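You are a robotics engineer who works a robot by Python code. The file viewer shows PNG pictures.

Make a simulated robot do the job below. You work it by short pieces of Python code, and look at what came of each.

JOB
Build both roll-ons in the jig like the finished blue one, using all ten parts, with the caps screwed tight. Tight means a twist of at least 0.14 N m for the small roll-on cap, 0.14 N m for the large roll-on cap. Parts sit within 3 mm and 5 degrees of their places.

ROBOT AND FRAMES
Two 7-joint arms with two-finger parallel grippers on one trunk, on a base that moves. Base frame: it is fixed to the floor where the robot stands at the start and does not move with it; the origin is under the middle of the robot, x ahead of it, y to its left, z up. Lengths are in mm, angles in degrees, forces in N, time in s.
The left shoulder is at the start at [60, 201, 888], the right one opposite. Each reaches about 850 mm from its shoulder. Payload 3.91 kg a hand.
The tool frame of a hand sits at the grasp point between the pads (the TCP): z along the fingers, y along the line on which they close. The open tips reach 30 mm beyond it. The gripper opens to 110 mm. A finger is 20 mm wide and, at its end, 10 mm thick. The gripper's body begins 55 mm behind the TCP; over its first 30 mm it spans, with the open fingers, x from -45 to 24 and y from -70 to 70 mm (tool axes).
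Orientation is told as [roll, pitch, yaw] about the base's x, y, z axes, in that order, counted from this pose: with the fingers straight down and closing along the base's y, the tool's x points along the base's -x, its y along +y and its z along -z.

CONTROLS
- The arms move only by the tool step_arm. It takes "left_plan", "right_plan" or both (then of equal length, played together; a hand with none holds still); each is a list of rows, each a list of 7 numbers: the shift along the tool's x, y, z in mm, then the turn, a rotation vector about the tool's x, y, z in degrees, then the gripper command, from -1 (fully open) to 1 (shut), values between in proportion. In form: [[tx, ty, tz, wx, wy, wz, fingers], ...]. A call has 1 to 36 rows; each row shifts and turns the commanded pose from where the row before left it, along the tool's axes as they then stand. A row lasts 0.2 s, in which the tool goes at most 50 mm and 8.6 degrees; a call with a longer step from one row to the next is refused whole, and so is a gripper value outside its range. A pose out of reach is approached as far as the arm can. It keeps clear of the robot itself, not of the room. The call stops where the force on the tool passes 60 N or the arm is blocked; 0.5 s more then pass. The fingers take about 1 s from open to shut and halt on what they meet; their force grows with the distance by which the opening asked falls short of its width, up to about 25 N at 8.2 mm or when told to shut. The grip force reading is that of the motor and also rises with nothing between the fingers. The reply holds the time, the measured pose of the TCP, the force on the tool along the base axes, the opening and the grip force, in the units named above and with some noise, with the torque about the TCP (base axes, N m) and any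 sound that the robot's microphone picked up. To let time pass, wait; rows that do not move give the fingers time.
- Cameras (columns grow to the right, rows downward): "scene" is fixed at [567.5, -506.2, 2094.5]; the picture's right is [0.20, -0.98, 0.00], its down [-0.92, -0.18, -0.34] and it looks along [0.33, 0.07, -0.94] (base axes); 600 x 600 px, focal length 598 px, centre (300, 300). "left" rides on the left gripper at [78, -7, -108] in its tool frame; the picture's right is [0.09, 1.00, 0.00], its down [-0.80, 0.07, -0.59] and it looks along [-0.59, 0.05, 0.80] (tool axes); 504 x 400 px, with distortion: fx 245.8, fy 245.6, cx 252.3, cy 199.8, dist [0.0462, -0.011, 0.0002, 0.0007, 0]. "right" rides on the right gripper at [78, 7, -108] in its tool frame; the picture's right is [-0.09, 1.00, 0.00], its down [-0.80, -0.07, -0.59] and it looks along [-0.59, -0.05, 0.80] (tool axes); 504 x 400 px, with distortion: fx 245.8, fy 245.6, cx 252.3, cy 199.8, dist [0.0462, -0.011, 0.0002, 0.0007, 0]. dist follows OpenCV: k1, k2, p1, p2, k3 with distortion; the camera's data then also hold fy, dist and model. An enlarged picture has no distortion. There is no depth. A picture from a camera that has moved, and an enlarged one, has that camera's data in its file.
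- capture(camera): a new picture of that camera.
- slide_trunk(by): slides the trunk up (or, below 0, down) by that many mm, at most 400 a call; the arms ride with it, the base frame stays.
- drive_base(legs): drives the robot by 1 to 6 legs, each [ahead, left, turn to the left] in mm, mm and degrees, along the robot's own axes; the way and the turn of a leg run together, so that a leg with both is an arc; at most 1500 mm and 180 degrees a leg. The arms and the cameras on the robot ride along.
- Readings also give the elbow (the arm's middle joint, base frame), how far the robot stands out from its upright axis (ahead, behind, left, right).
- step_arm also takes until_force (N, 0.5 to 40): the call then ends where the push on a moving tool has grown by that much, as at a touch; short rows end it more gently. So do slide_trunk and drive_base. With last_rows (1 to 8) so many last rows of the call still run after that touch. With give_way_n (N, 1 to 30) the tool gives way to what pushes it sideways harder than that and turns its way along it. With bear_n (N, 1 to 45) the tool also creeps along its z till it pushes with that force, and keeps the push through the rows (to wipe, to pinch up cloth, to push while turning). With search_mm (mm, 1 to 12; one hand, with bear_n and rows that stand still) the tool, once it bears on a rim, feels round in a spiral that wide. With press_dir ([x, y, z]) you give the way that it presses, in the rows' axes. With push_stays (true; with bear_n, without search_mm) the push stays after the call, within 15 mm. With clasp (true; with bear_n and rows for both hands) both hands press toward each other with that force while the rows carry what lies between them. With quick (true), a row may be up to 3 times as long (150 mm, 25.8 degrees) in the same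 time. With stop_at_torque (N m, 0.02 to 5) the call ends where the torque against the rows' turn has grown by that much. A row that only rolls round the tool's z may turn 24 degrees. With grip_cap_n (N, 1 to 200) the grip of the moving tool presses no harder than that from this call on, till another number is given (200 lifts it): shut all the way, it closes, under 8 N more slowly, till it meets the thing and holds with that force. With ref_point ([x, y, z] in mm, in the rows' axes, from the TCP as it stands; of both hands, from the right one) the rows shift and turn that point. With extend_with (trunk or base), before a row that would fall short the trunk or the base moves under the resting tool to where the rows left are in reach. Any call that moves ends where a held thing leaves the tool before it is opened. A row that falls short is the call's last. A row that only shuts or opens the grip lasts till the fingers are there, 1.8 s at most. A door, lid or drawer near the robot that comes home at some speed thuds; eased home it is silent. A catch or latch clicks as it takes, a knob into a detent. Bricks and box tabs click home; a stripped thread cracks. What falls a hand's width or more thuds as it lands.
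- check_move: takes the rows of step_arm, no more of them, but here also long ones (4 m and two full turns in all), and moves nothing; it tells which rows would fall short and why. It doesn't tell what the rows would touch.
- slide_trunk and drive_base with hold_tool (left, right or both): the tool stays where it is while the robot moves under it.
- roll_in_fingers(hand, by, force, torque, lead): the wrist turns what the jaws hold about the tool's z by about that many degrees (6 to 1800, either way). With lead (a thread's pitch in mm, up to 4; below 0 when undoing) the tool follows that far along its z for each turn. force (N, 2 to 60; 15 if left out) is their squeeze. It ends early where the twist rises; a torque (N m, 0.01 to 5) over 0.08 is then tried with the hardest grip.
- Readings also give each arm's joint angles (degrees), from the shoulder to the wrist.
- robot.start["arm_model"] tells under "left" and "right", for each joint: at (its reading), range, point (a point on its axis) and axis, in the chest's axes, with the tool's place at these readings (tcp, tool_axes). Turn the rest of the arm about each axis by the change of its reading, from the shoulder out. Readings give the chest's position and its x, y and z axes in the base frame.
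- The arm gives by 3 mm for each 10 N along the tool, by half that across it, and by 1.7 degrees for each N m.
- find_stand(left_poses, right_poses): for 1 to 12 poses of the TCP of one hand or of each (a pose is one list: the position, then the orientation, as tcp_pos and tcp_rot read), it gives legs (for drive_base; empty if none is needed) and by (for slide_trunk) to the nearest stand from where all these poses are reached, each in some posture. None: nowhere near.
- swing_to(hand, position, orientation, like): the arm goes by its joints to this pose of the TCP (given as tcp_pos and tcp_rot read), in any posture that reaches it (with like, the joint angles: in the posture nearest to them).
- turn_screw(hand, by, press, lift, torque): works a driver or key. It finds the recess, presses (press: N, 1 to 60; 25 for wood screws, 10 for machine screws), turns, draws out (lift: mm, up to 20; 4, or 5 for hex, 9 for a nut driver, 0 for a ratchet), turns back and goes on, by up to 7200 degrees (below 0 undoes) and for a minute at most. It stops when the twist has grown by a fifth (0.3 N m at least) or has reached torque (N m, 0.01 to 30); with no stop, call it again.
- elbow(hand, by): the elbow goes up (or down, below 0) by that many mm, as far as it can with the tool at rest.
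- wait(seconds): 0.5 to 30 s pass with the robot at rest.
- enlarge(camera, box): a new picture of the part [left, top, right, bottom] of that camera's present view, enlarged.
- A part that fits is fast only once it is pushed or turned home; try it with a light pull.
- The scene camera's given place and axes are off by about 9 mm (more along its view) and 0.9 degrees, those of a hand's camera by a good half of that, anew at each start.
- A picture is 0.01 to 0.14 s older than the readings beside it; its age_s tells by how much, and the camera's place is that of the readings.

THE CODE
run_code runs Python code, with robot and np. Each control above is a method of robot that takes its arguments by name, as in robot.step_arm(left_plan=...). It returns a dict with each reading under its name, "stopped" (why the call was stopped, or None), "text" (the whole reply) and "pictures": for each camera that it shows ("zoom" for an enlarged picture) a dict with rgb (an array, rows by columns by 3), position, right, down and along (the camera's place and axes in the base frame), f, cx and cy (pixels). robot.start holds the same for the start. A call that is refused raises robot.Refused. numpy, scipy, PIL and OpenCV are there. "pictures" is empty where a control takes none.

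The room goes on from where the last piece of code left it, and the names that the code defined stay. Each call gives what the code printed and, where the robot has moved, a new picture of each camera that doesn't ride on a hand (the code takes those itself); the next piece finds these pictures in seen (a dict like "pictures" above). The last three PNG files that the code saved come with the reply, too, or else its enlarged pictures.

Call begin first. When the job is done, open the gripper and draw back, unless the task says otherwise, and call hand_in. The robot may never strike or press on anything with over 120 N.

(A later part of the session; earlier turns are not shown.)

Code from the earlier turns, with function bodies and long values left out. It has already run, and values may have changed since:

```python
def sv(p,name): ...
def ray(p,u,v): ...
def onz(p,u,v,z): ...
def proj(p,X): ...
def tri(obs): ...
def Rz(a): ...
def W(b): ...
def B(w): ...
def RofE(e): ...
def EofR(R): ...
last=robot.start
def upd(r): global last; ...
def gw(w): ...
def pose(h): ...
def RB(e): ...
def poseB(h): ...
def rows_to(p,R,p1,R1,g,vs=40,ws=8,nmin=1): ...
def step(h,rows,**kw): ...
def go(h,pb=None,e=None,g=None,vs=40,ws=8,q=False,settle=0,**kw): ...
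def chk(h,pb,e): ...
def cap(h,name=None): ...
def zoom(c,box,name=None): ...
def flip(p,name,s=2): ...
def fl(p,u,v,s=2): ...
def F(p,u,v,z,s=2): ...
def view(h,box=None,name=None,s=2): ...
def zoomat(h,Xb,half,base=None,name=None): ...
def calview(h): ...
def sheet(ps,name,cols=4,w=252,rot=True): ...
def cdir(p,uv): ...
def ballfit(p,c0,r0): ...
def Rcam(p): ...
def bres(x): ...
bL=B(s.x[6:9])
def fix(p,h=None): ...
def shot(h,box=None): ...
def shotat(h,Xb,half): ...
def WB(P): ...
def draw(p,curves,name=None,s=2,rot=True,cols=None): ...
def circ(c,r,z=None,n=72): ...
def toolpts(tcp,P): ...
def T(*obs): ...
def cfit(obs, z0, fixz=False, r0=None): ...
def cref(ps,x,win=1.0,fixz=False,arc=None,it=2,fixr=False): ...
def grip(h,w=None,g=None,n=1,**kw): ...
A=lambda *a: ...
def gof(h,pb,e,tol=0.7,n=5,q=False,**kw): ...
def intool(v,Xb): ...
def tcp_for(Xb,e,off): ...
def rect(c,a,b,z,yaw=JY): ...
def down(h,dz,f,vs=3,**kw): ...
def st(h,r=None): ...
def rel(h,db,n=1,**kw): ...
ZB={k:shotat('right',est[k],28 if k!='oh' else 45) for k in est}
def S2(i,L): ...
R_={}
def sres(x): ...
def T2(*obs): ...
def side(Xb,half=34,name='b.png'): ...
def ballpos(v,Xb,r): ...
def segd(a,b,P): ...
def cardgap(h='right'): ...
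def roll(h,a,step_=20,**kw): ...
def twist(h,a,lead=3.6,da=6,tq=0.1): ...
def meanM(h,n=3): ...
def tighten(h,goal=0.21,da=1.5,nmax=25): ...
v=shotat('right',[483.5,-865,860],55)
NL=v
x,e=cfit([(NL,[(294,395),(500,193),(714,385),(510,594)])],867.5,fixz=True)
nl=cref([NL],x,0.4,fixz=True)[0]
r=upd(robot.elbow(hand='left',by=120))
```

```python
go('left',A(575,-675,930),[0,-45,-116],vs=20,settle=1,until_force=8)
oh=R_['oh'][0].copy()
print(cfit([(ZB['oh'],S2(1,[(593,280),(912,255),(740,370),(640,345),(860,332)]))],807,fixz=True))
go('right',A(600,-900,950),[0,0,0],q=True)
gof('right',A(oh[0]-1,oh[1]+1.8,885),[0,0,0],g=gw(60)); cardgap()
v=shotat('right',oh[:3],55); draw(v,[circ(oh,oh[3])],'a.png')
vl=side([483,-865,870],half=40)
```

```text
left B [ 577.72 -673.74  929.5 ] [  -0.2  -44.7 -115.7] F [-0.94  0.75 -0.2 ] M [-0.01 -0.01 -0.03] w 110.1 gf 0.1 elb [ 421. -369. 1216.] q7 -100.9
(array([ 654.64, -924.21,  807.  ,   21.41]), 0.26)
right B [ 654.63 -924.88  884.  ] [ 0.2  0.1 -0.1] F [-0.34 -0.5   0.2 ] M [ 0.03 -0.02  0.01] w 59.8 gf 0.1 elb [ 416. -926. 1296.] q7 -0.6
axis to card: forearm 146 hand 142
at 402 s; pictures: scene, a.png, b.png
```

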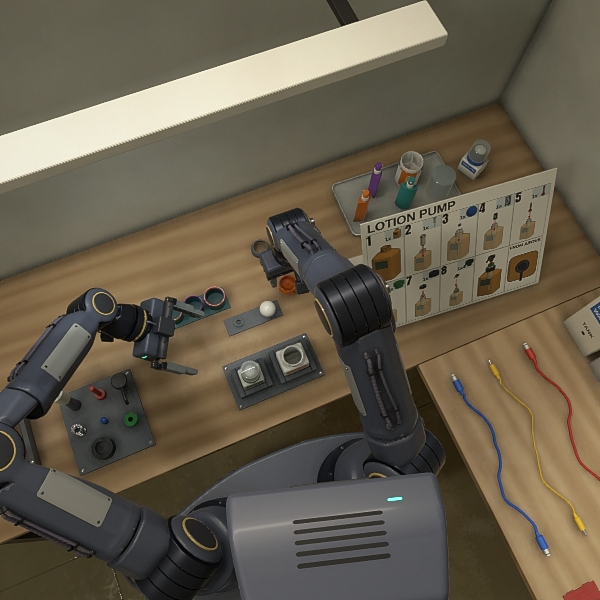

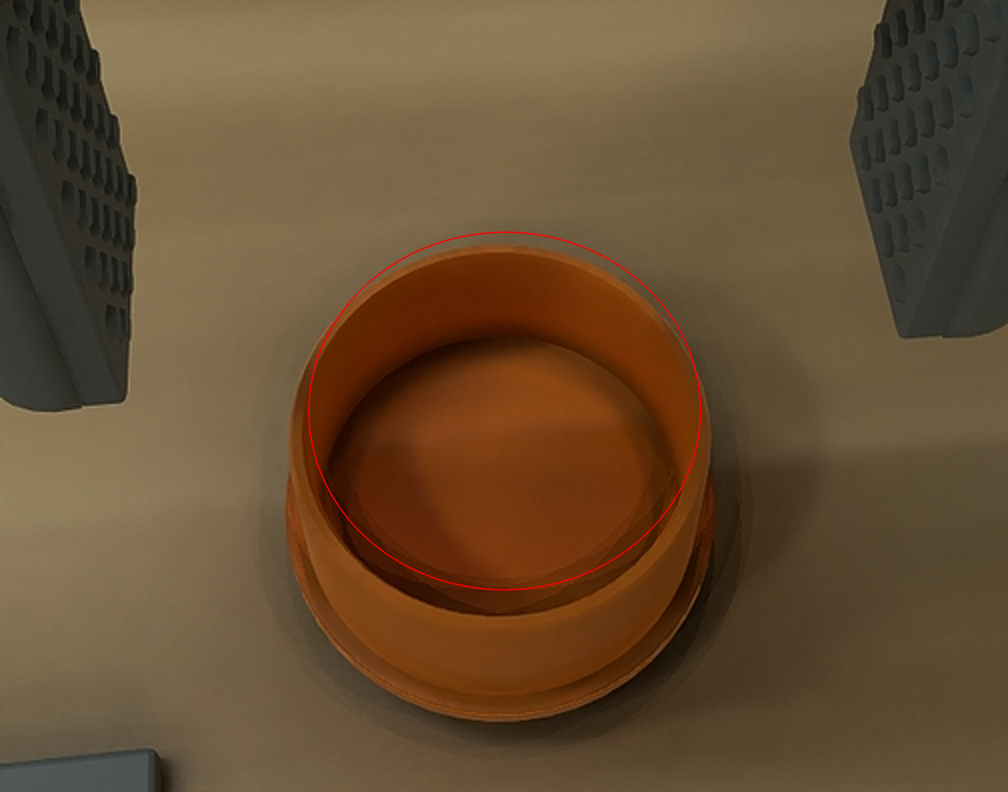

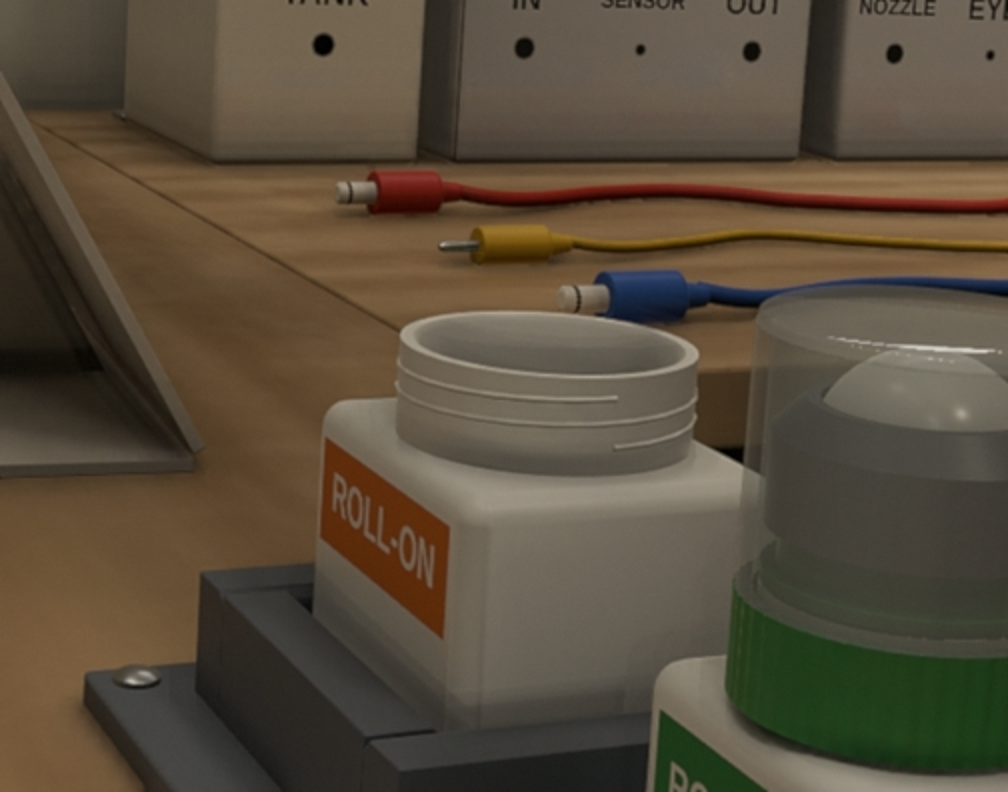

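```python
x,e=cfit([(v,[(302,430),(500,252),(698,432),(500,615)])],823.3,fixz=True); print(x,e)
r=gof('right',A(x[0]-0.8,x[1]+1.8,845.5),[0,0,0],vs=12,until_force=4)
if not r['stopped']:
    grip('right',g=1,grip_cap_n=22); grip('right',g=1,n=2); gO=poseB('right')[0]
    v=shot('right',[160,70,350,220]); flip(v,'a.png')
```

```text
[ 653.14 -924.06  823.3    18.41] 0.05
right B [ 652.9  -921.91  845.  ] [ 0.  -0.1 -0.1] F [-0.53 -0.25 -1.1 ] M [-0.03 -0.02  0.  ] w 59.8 gf 0.0 elb [ 435. -919. 1276.] q7 -0.9
right B [ 650.5  -924.39  844.5 ] [-0.1  0.  -0.1] F [-0.41  0.64  1.6 ] M [-0.   -0.02 -0.02] w 39.1 gf 22.0 elb [ 435. -919. 1276.] q7 -0.8
right B [ 650.5  -924.39  844.5 ] [-0.1  0.  -0.1] F [-0.95 -1.05  1.8 ] M [ 0.01 -0.03 -0.04] w 39.0 gf 21.7 elb [ 435. -919. 1276.] q7 -0.8
at 407 s; pictures: scene, a.png
```

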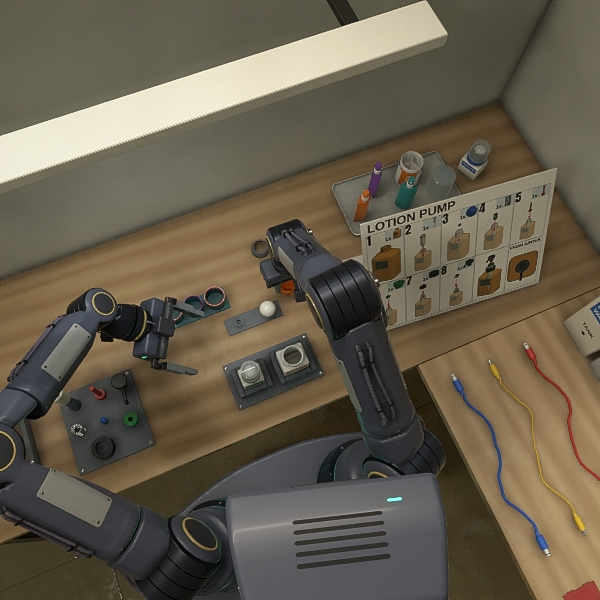

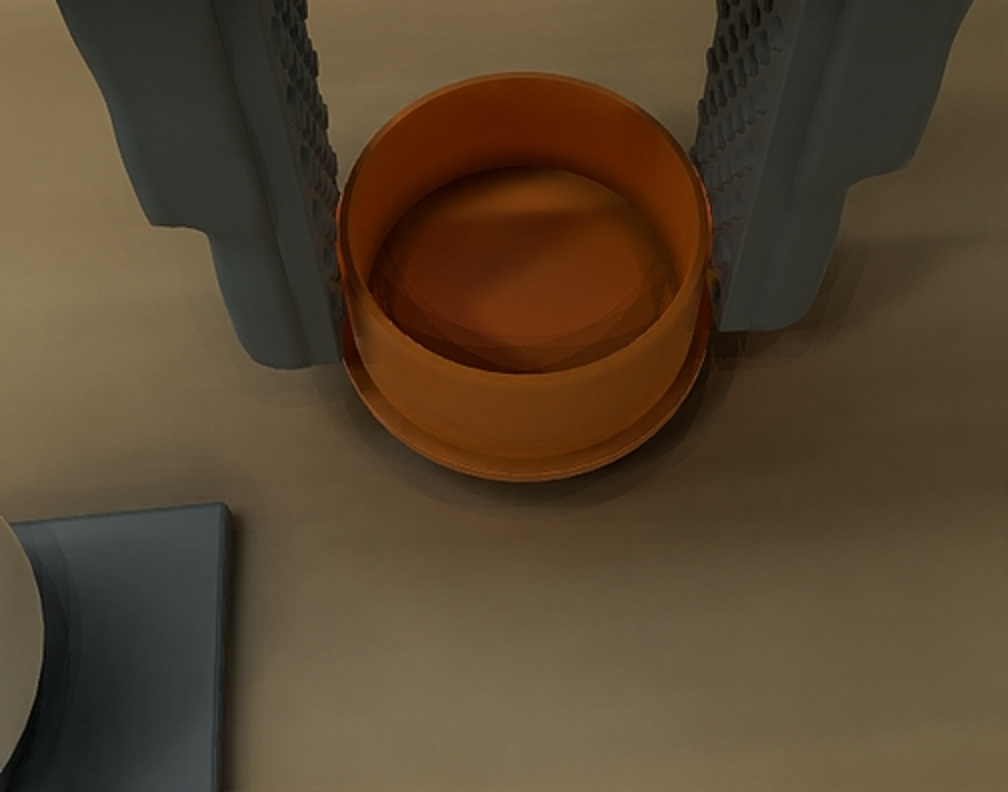

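```python
go('right',A(651,-922,945),[0,0,0],vs=25,q=True)
go('right',A(482,-864,945),[0,0,0],vs=30,q=True)
gof('right',A(481.8,-863.7,920.5),[0,0,0],vs=8,until_force=4,n=2)
v=shot('right',[160,60,350,210]); flip(v,'a.png')
vl=side([483,-865,872],half=34)
```

```text
right B [ 481.31 -864.07  920.6 ] [ 0.4 -0.1 -0.1] F [ 0.47 -0.56  0.1 ] M [-0.    0.01  0.01] w 39.0 gf 22.3 elb [ 286. -928. 1362.] q7 18.5
at 412 s; pictures: scene, a.png, b.png
```

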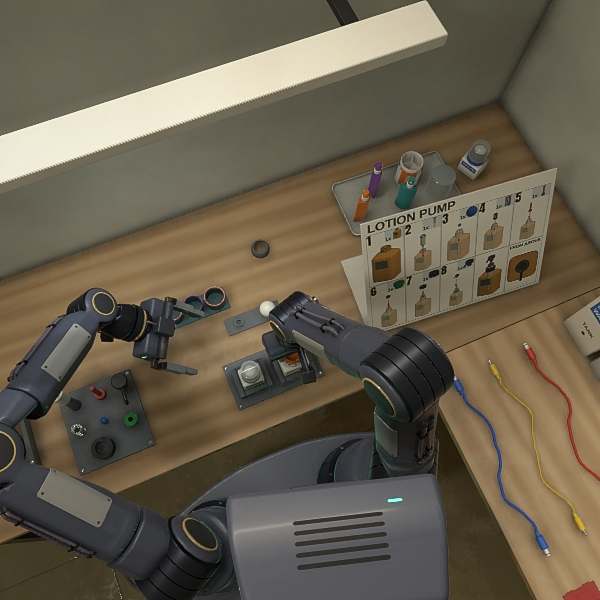

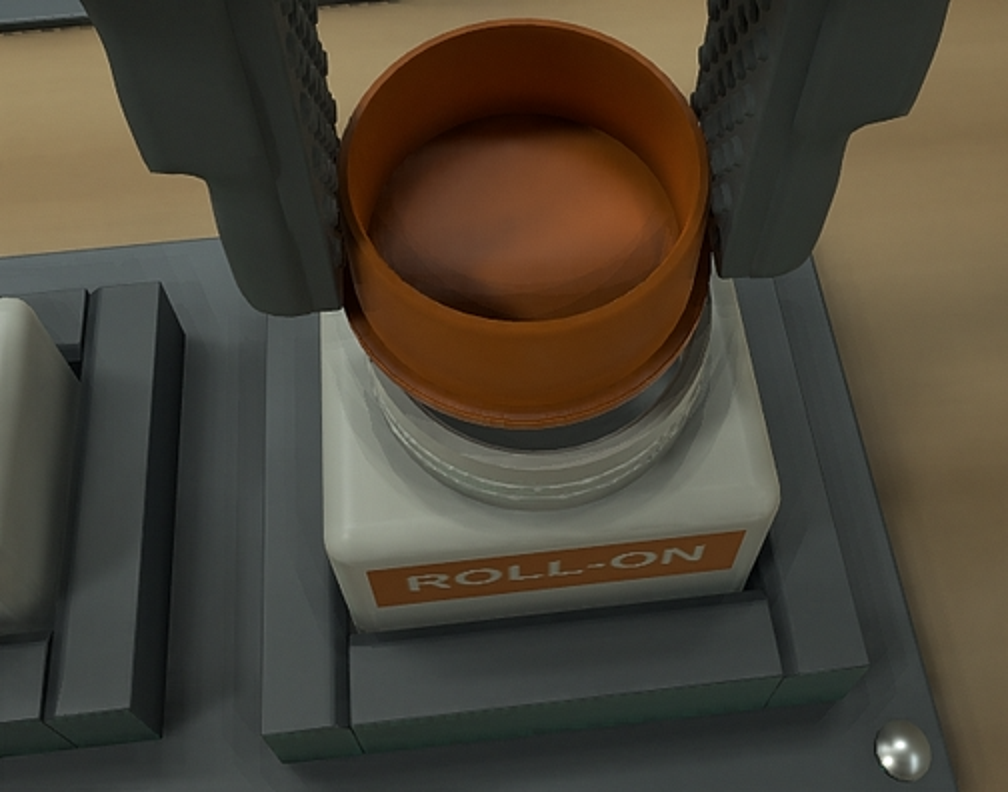

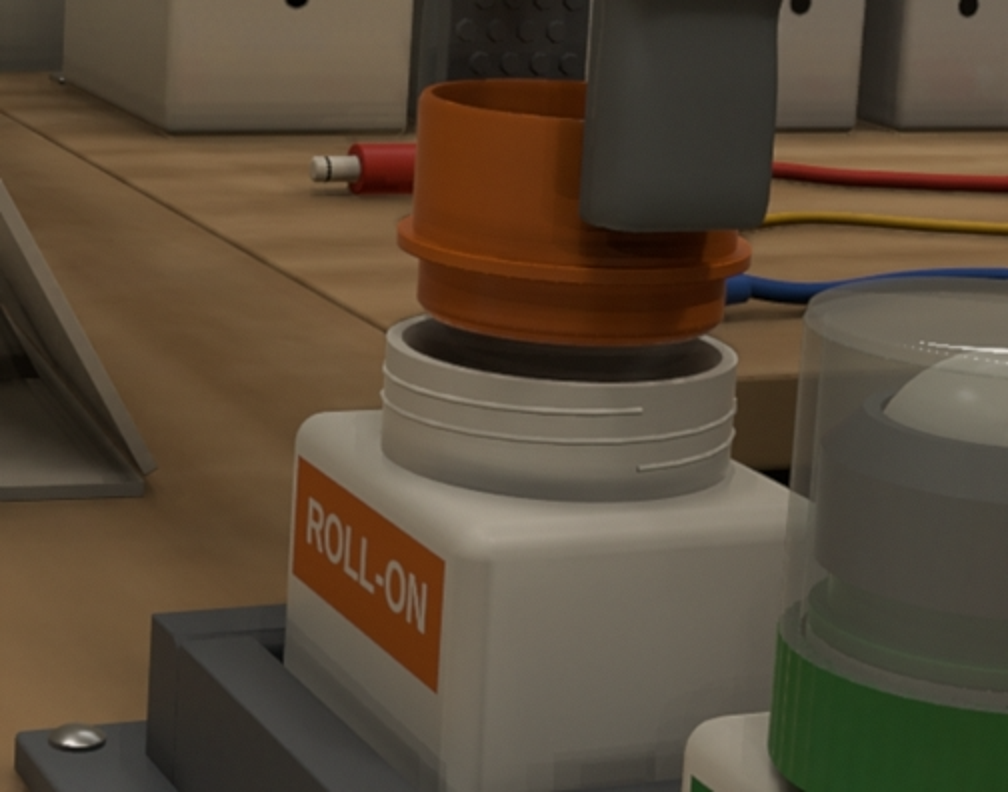

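```python
rel('right',[0.5,-1.0,-2])
vl=side([483,-865,872],half=34,name='a.png')
r=down('right',16,8,vs=1.2)
vl=side([483,-865,872],half=34)
```

```text
right B [ 482.66 -865.46  918.5 ] [ 0.4 -0.1 -0.1] F [ 0.66 -0.45  0.4 ] M [-0.01  0.03 -0.01] w 39.0 gf 22.0 elb [ 291. -933. 1364.] q7 18.0
right B [ 482.83 -864.49  908.8 ] [ 0.1  0.1 -0.2] F [-0.39 -0.58  2.1 ] M [-0.11  0.05  0.01] w 39.0 gf 22.2 elb [ 298. -924. 1360.] q7 17.5
   >> ['heard: snap', "stopped in row 13 (right hand): the force on the tool changed by as much as was asked; the commanded pose now lies on the row's line, as far along as the tool got"]
at 415 s; pictures: scene, a.png, b.png
```

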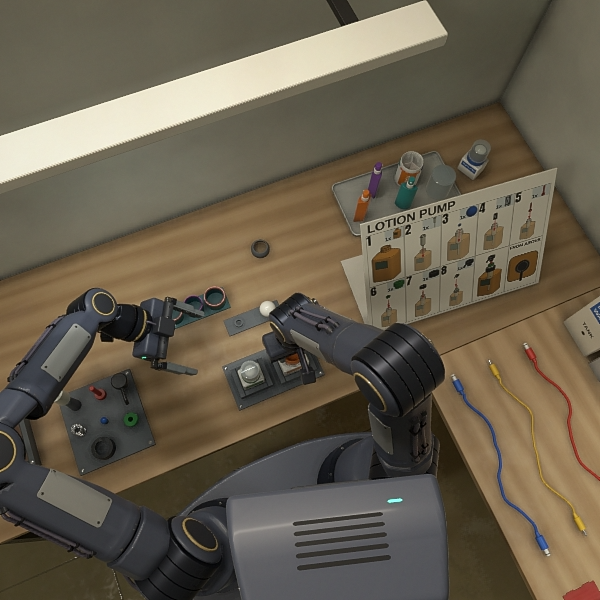

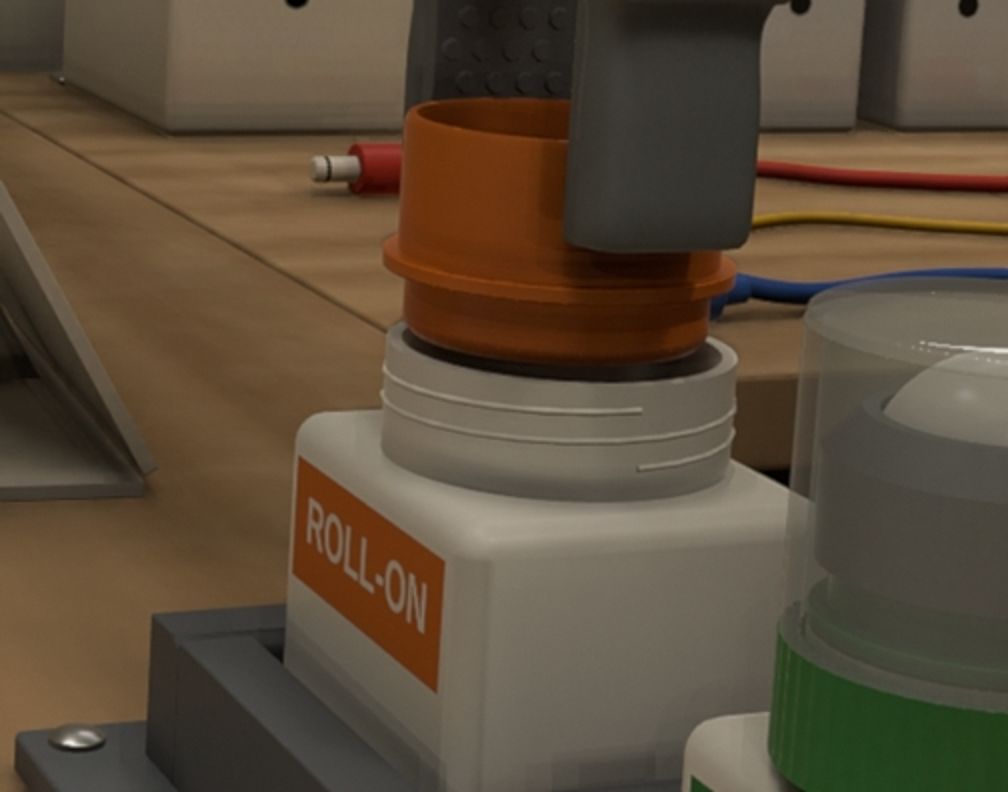

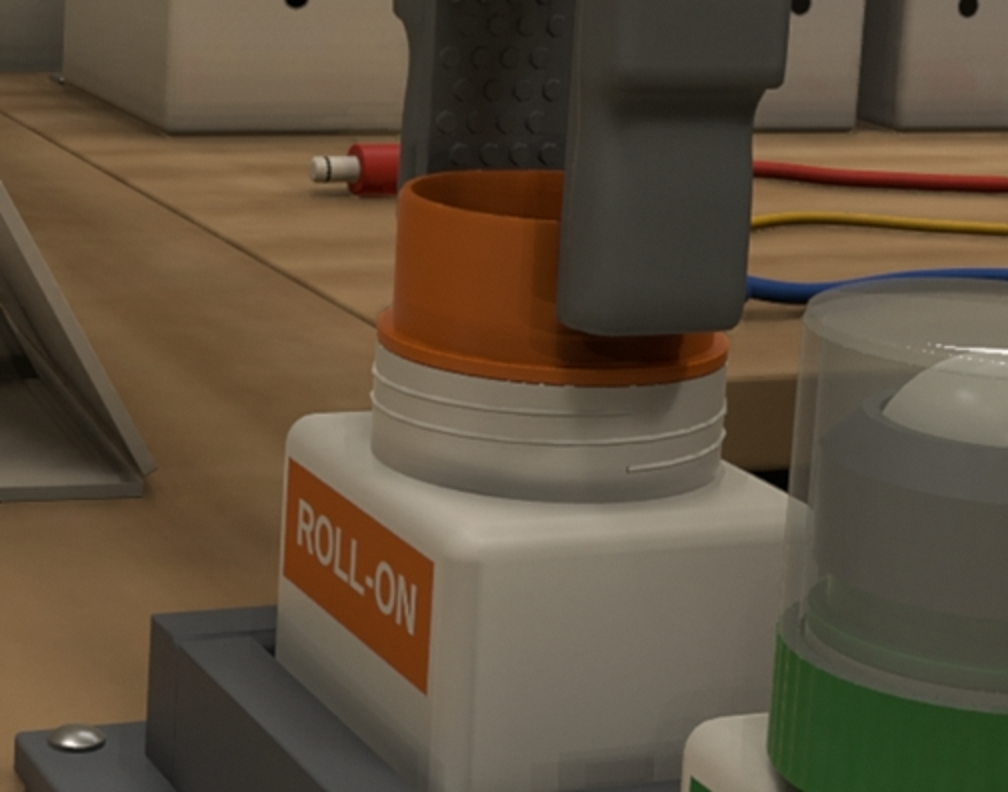

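```python
rel('right',[0,0,-3.5],n=3)
rel('right',[-0.4,0,7.5],n=4)
vl=side([483,-865,872],half=34,name='a.png')
r=down('right',8,5,vs=1)
grip('right',60)
rel('right',[0,0,55],n=3)
v=shotat('right',[483,-865,875],55); flip(v,'b.png'); VO=v
go('right',A(611,-857,950),[0,0,0],q=True)
gof('right',A(611.5,-856.6,895),[0,0,0],g=gw(56),vs=20,n=2)
v=shotat('right',bL,55); X,e=ballpos(v,bL,17.53); print(X,e,intool(v,X)); draw(v,[np.array([X])],'c.png');
```

```text
right B [ 482.66 -864.38  908.7 ] [ 0.   0.  -0.1] F [-1.79 -2.65 11.1 ] M [-0.18  0.1   0.01] w 39.0 gf 21.7 elb [ 298. -924. 1358.] q7 17.6
right B [ 482.3  -864.38  913.2 ] [ 0.1  0.  -0.1] F [ 0.52 -1.56 -0.7 ] M [-0.15 -0.01 -0.02] w 39.0 gf 22.1 elb [ 294. -926. 1360.] q7 18.1
right B [ 482.49 -865.35  908.5 ] [ 0.2 -0.1 -0.1] F [ 0.24 -1.25  1.8 ] M [-0.22 -0.02  0.  ] w 39.0 gf 22.2 elb [ 296. -922. 1362.] q7 17.7
   >> ["stopped in row 8 (right hand): the force on the tool changed by as much as was asked; the commanded pose now lies on the row's line, as far along as the tool got"]
right B [ 482.36 -864.29  908.5 ] [ 0.  -0.1 -0.2] F [ 0.05 -1.    0.3 ] M [ 0.01 -0.02  0.01] w 59.9 gf 0.1 elb [ 299. -922. 1360.] q7 17.9
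right B [ 483.71 -866.41  963.6 ] [ 0.  -0.1 -0.2] F [ 0.53 -0.11 -0.7 ] M [-0.01  0.02  0.01] w 59.9 gf 0.0 elb [ 261. -953. 1366.] q7 22.0
right B [ 611.53 -856.98  894.  ] [-0.2  0.4 -0.2] F [ 0.66 -0.45 -0.1 ] M [ 0.02  0.02 -0.02] w 56.2 gf 0.1 elb [ 385. -892. 1312.] q7 8.6
[ 612.82 -859.26  821.84] 0.12407926787213991 [-1.8  -2.02 72.16]
at 426 s; pictures: scene, a.png, b.png, c.png
```

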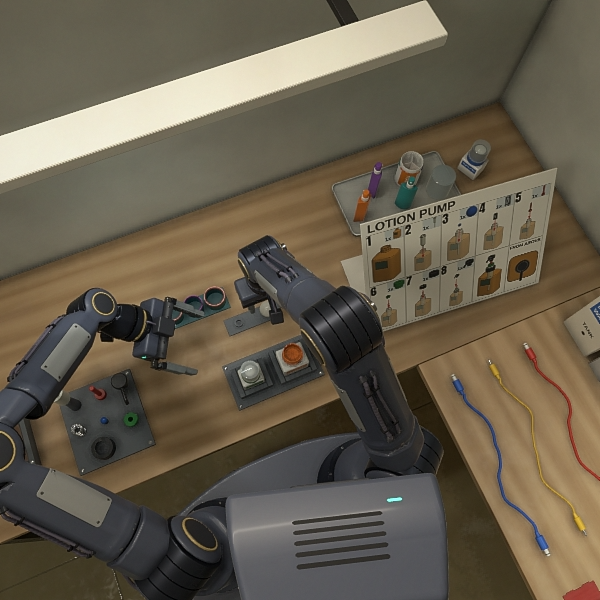

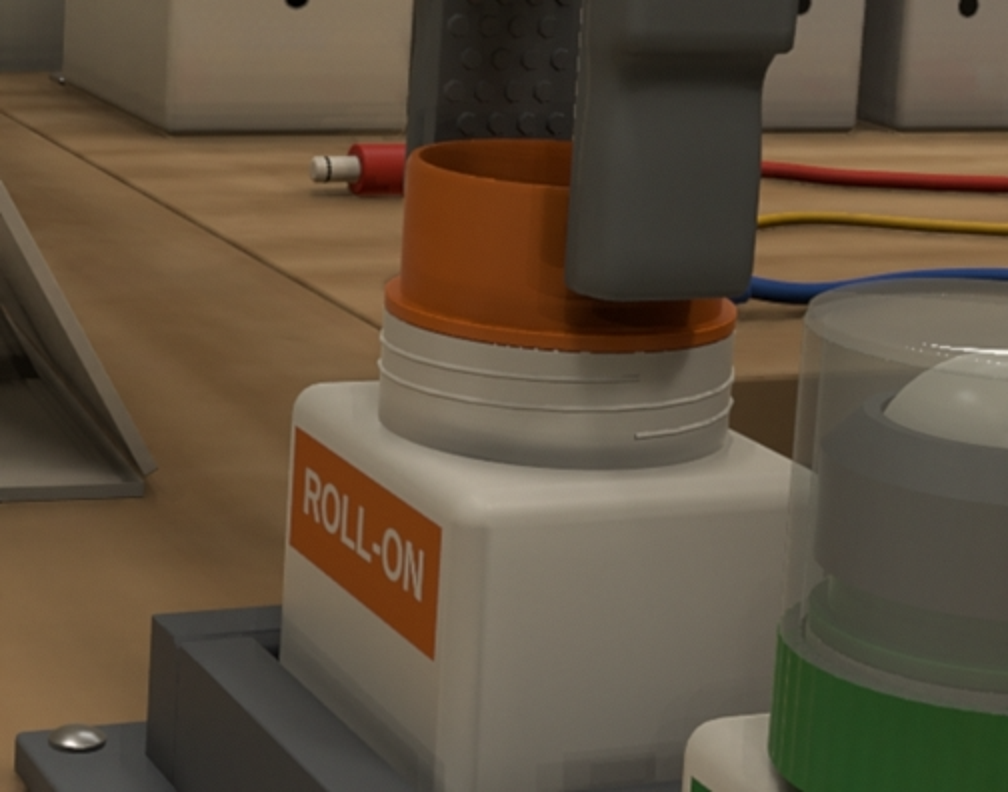

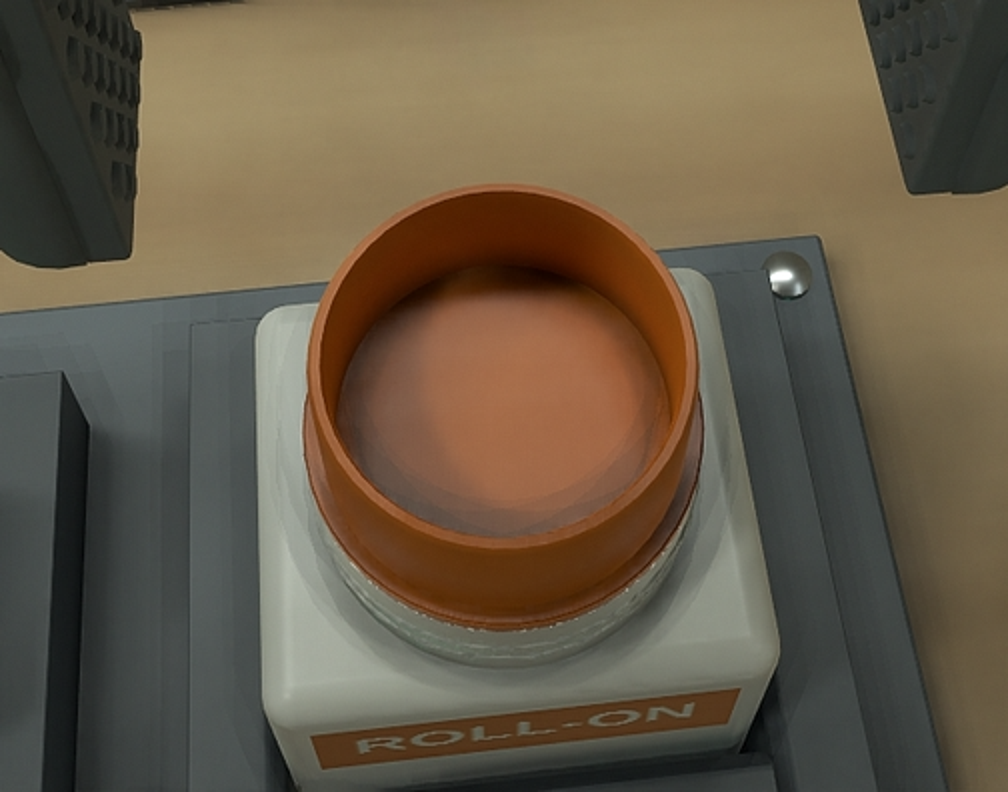

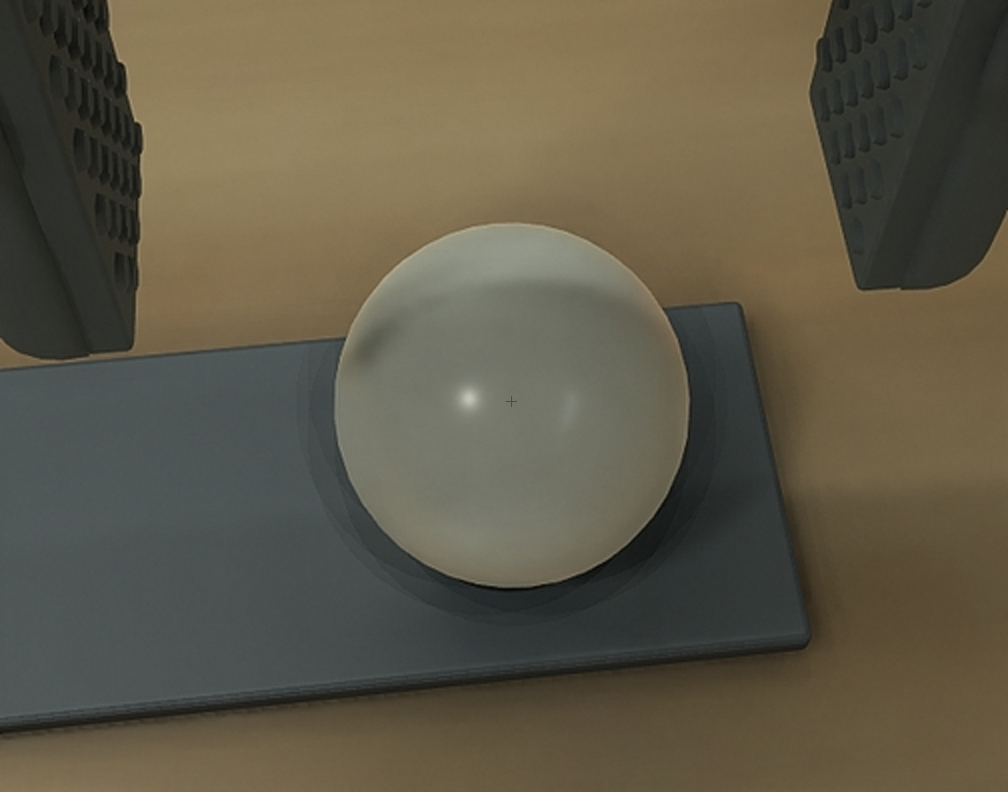

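```python
r=gof('right',A(X[0]-0.5,X[1]+1.8,X[2]+28),[0,0,0],vs=12,until_force=4,g=gw(50),n=2)
if not r['stopped']:
    grip('right',g=1,grip_cap_n=12); grip('right',g=1,n=2)
    rel('right',[0,0,20],n=3)
    if last['right_grip_width']>30:
        go('right',A(610,-858,960),[0,0,0],vs=25,q=True)
        go('right',A(483,-864,960),[0,0,0],vs=25,q=True)
        gof('right',A(482.5,-864.6,936),[0,0,0],vs=8,until_force=4,n=2)
    v=shot('right',[160,60,350,210]); flip(v,'a.png')
    vl=side([483,-865,888],half=34)
```

```text
right B [ 612.86 -857.15  850.5 ] [-0.1  0.  -0.1] F [ 0.36  0.36 -0.6 ] M [ 0.01  0.01 -0.01] w 50.1 gf 0.1 elb [ 410. -883. 1292.] q7 7.4
right B [ 612.42 -857.09  850.4 ] [0.2 0.  0. ] F [-0.06 -0.44  0.9 ] M [-0.01 -0.01  0.04] w 34.2 gf 12.1 elb [ 407. -887. 1294.] q7 7.2
right B [ 612.42 -857.09  850.4 ] [0.2 0.  0. ] F [ 1.33 -0.53  1.2 ] M [ 0.06 -0.02 -0.03] w 34.2 gf 11.8 elb [ 407. -887. 1294.] q7 7.2
right B [ 612.29 -856.4   870.8 ] [0.2 0.1 0. ] F [-0.44  0.42 -0.3 ] M [ 0.02 -0.02  0.  ] w 34.2 gf 12.2 elb [ 396. -891. 1304.] q7 7.9
right B [ 481.33 -864.56  936.1 ] [-0.2 -0.3 -0.1] F [-0.05  0.28  1.3 ] M [0.01 0.02 0.03] w 34.2 gf 11.5 elb [ 272. -940. 1366.] q7 20.7
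at 437 s; pictures: scene, a.png, b.png
```

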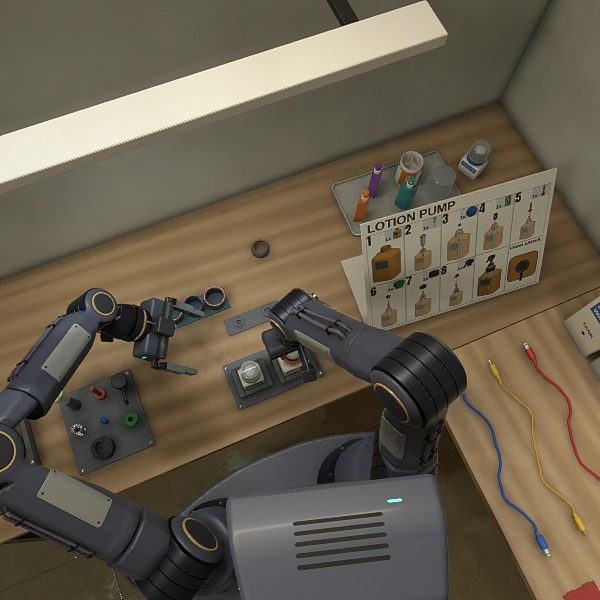

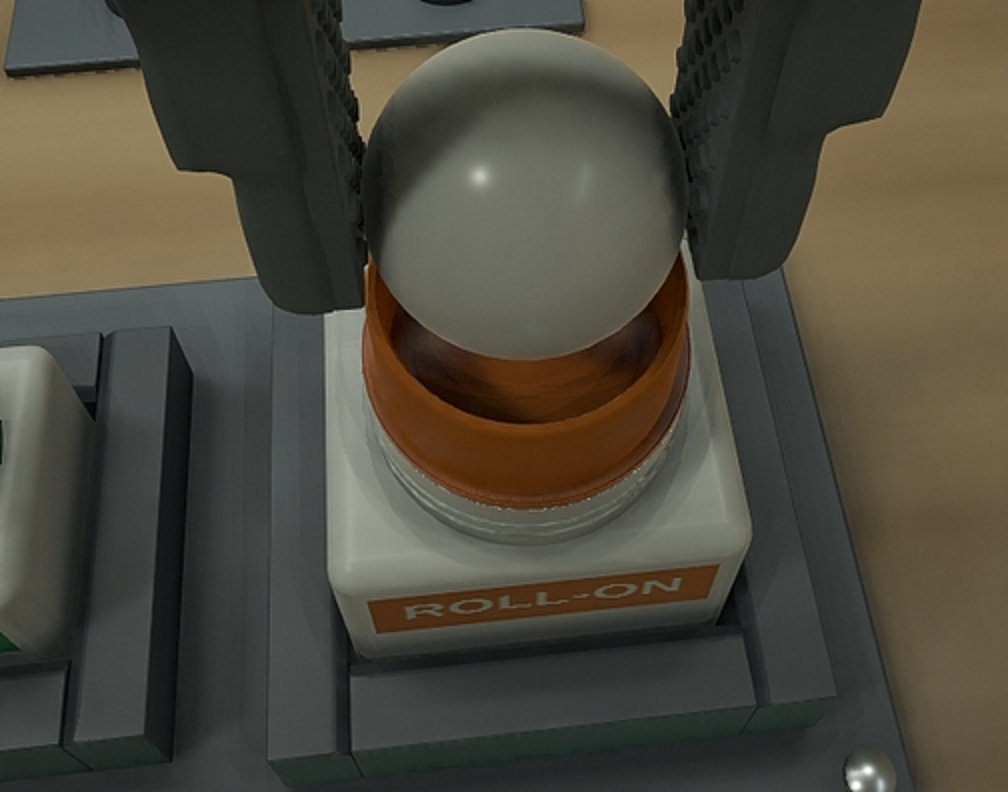

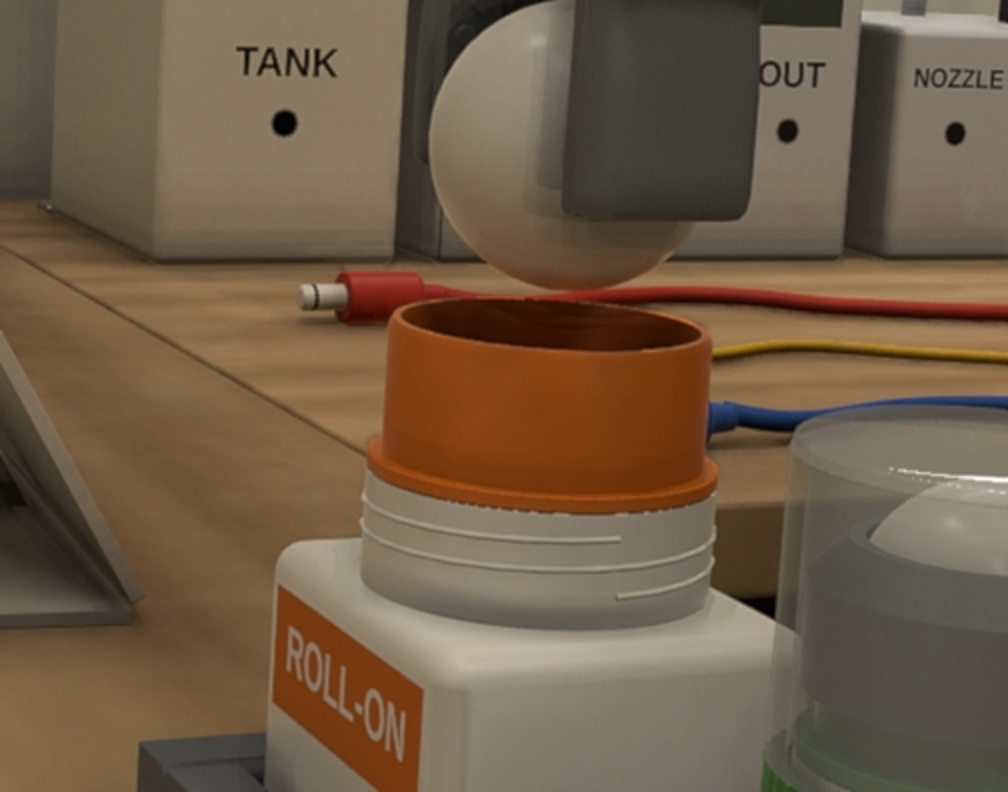

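```python
rel('right',[1.8,0,-4])
r=down('right',16,3,vs=1)
vl=side([483,-865,888],half=34,name='a.png')
z=poseB('right')[0][2]
if z<925:
    grip('right',40); robot.wait(seconds=0.5); grip('right',56)
    rel('right',[0,0,50],n=4)
    vl=side([483,-865,888],half=34); v=shotat('right',[483,-865,880],55); flip(v,'c.png')
```

```text
right B [ 483.41 -864.16  931.9 ] [-0.2 -0.3 -0.1] F [-0.47  0.2   0.  ] M [ 0.   -0.01  0.02] w 34.2 gf 11.9 elb [ 281. -935. 1363.] q7 20.3
right B [ 483.64 -863.47  920.4 ] [-0.2 -0.3 -0.1] F [ 0.58 -0.03 -0.7 ] M [ 0.    0.02 -0.02] w 34.2 gf 11.8 elb [ 288. -931. 1360.] q7 19.5
   >> ["stopped in row 14 (right hand): the force on the tool changed by as much as was asked; the commanded pose now lies on the row's line, as far along as the tool got"]
right B [ 484.61 -863.64  919.2 ] [-0.2 -0.2 -0.1] F [-0.64 -1.13 -0.1 ] M [ 0.   -0.01  0.03] w 40.4 gf 0.5 elb [ 290. -932. 1361.] q7 19.4
right B [ 484.14 -863.8   919.7 ] [-0.2 -0.2 -0.1] F [ 0.11 -0.56  0.2 ] M [0.02 0.01 0.01] w 56.5 gf 0.1 elb [ 290. -932. 1361.] q7 19.4
right B [ 484.35 -865.64  970.  ] [-0.2 -0.2 -0.1] F [-0.33  0.58  0.5 ] M [-0.01  0.03 -0.01] w 56.5 gf 0.0 elb [ 256. -963. 1370.] q7 23.1
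at 444 s; pictures: scene, a.png, b.png, c.png
```

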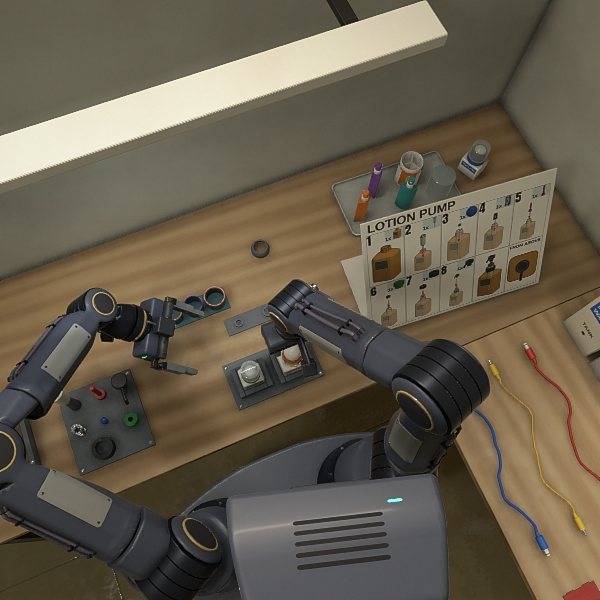

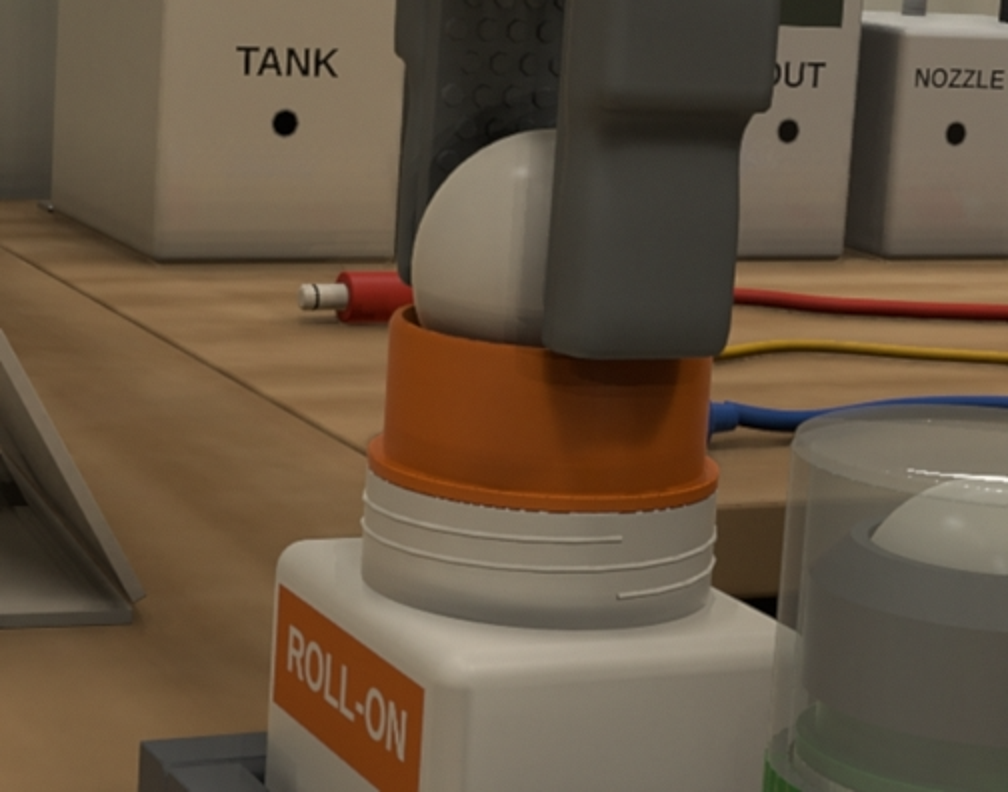

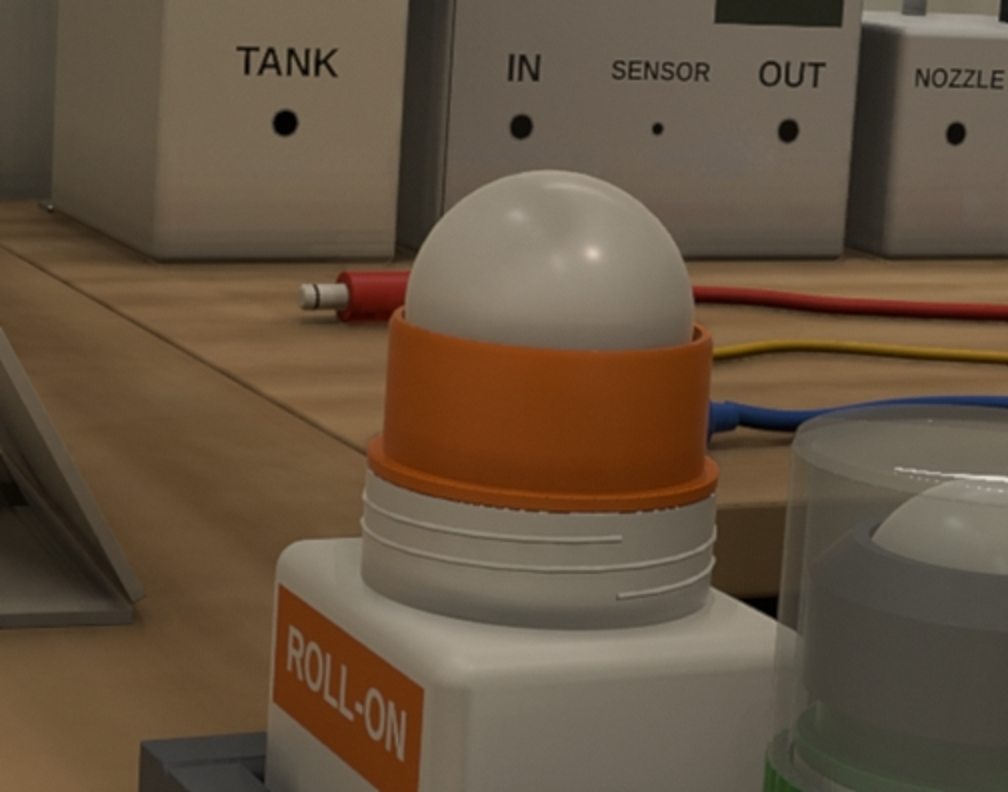

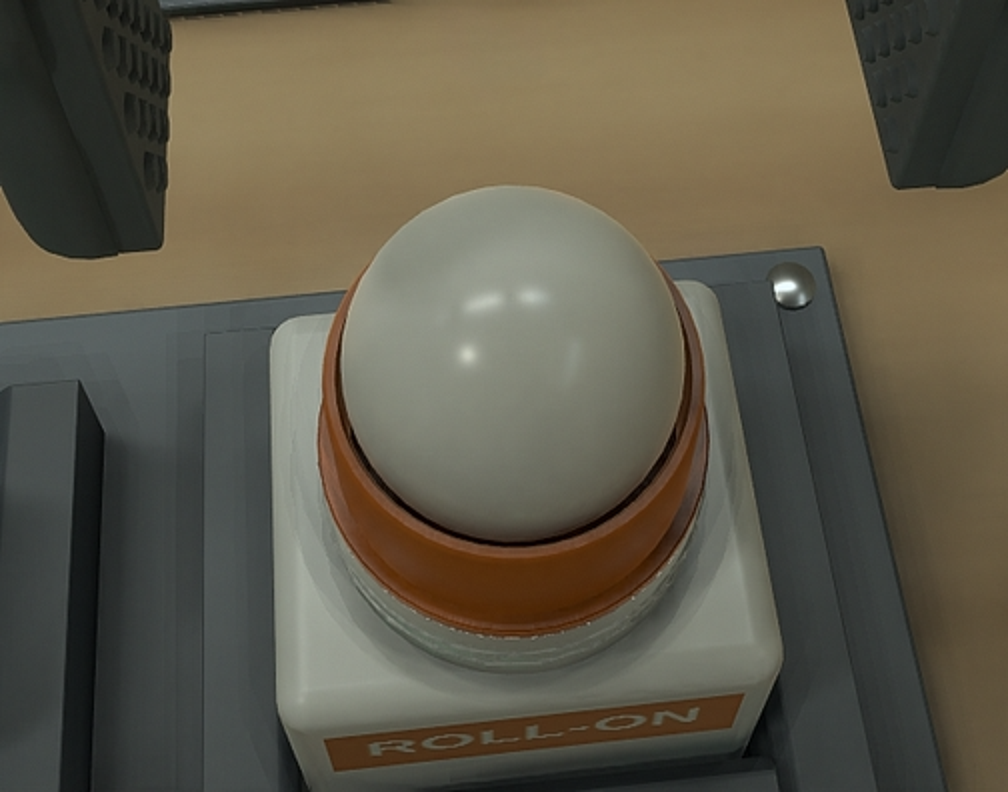

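```python
rL=R_['rL'][0].copy()
go('right',A(620,-885,970),[0,0,0],q=True,g=gw(64))
gof('right',A(rL[0]-2.5,rL[1]+1.2,875),[0,0,0],n=2); cardgap()
v=shotat('right',rL[:3],55); draw(v,[circ(rL,rL[3])],'a.png');
```

```text
right B [ 764.68 -899.24  874.2 ] [0.1 0.  0. ] F [0.59 0.69 0.7 ] M [-0.04  0.01 -0.03] w 64.4 gf 0.0 elb [ 478. -908. 1215.] q7 1.4
axis to card: forearm 180 hand 215
at 448 s; pictures: scene, a.png
```

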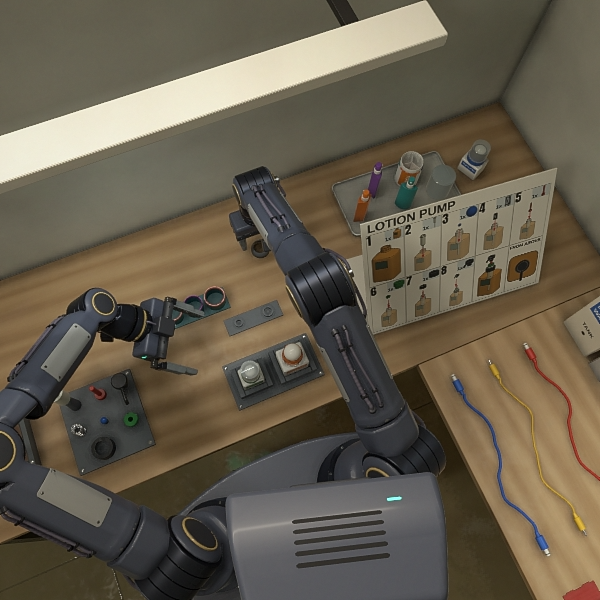

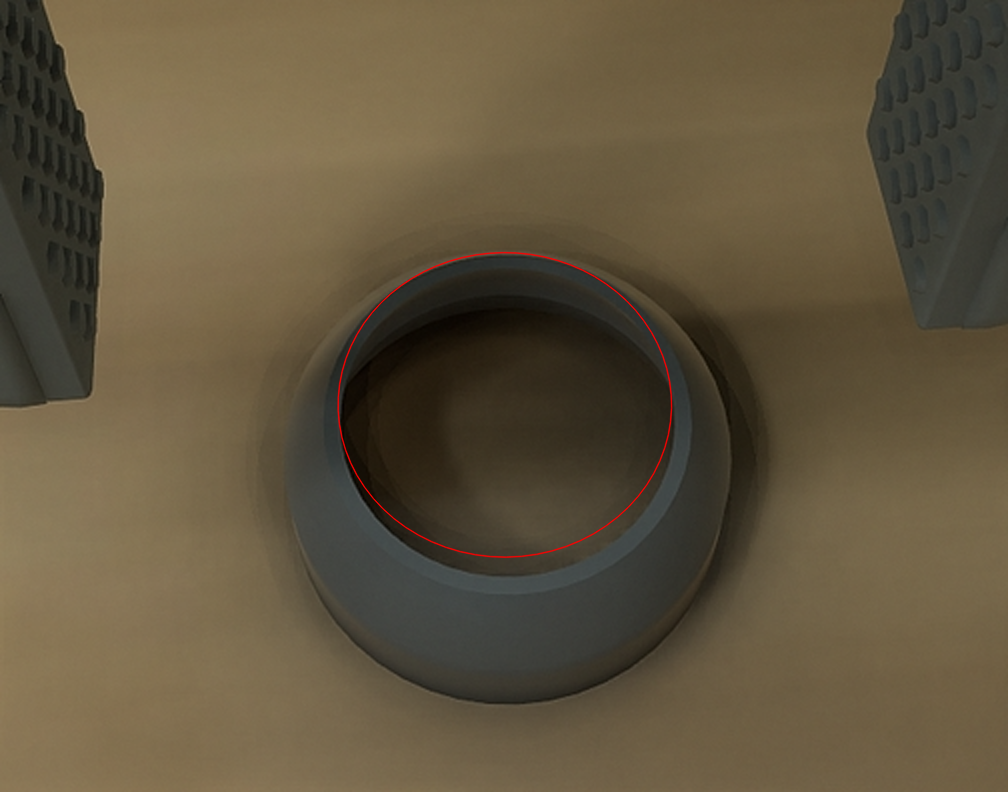

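```python
x,e=cfit([(v,[(341,420),(507,269),(673,420),(507,576)])],813.7,fixz=True); print(x,e)
r=gof('right',A(x[0]-0.7,x[1]+1.8,834.5),[0,0,0],vs=10,until_force=4,n=2)
if not r['stopped']:
    grip('right',g=1,grip_cap_n=20); grip('right',g=1,n=2); gR=poseB('right')[0]
    v=shot('right',[160,60,350,210]); flip(v,'c.png')
    rel('right',[0,0,25],n=3)
    if last['right_grip_width']>38:
        go('right',A(700,-890,965),[0,0,0],vs=25,q=True)
        go('right',A(484,-864,965),[0,0,0],vs=30,q=True)
        gof('right',A(483.5,-864.3,948),[0,0,0],vs=8,until_force=4,n=2)
    v=shot('right',[160,60,350,210]); flip(v,'a.png')
    vl=side([483,-865,895],half=34)
```

```text
[ 764.8  -900.58  813.7    15.71] 0.05
right B [ 764.05 -898.57  833.4 ] [0.1 0.  0. ] F [ 0.36 -0.36 -0.1 ] M [-0.03  0.03 -0.01] w 64.4 gf 0.3 elb [ 488. -903. 1193.] q7 1.2
right B [ 765.41 -898.52  834.7 ] [-0.2  0.2  0.3] F [-0.08  0.42  1.7 ] M [ 0.05  0.   -0.04] w 42.9 gf 20.0 elb [ 488. -903. 1194.] q7 1.2
right B [ 765.41 -898.52  834.7 ] [-0.2  0.2  0.3] F [ 1.44 -0.73  2.  ] M [ 0.03 -0.01 -0.01] w 42.9 gf 19.8 elb [ 488. -903. 1194.] q7 1.2
right B [ 764.92 -897.11  859.8 ] [-0.3  0.4  0.4] F [0.31 0.28 0.5 ] M [ 0.02 -0.01  0.  ] w 42.9 gf 20.2 elb [ 484. -903. 1207.] q7 1.6
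right B [ 484.1  -865.47  949.2 ] [ 0.1  0.3 -0.2] F [-0.5  0.7 -0.6] M [ 0.01 -0.03  0.  ] w 42.9 gf 19.3 elb [ 269. -947. 1368.] q7 21.5
at 460 s; pictures: scene, c.png, a.png, b.png
```

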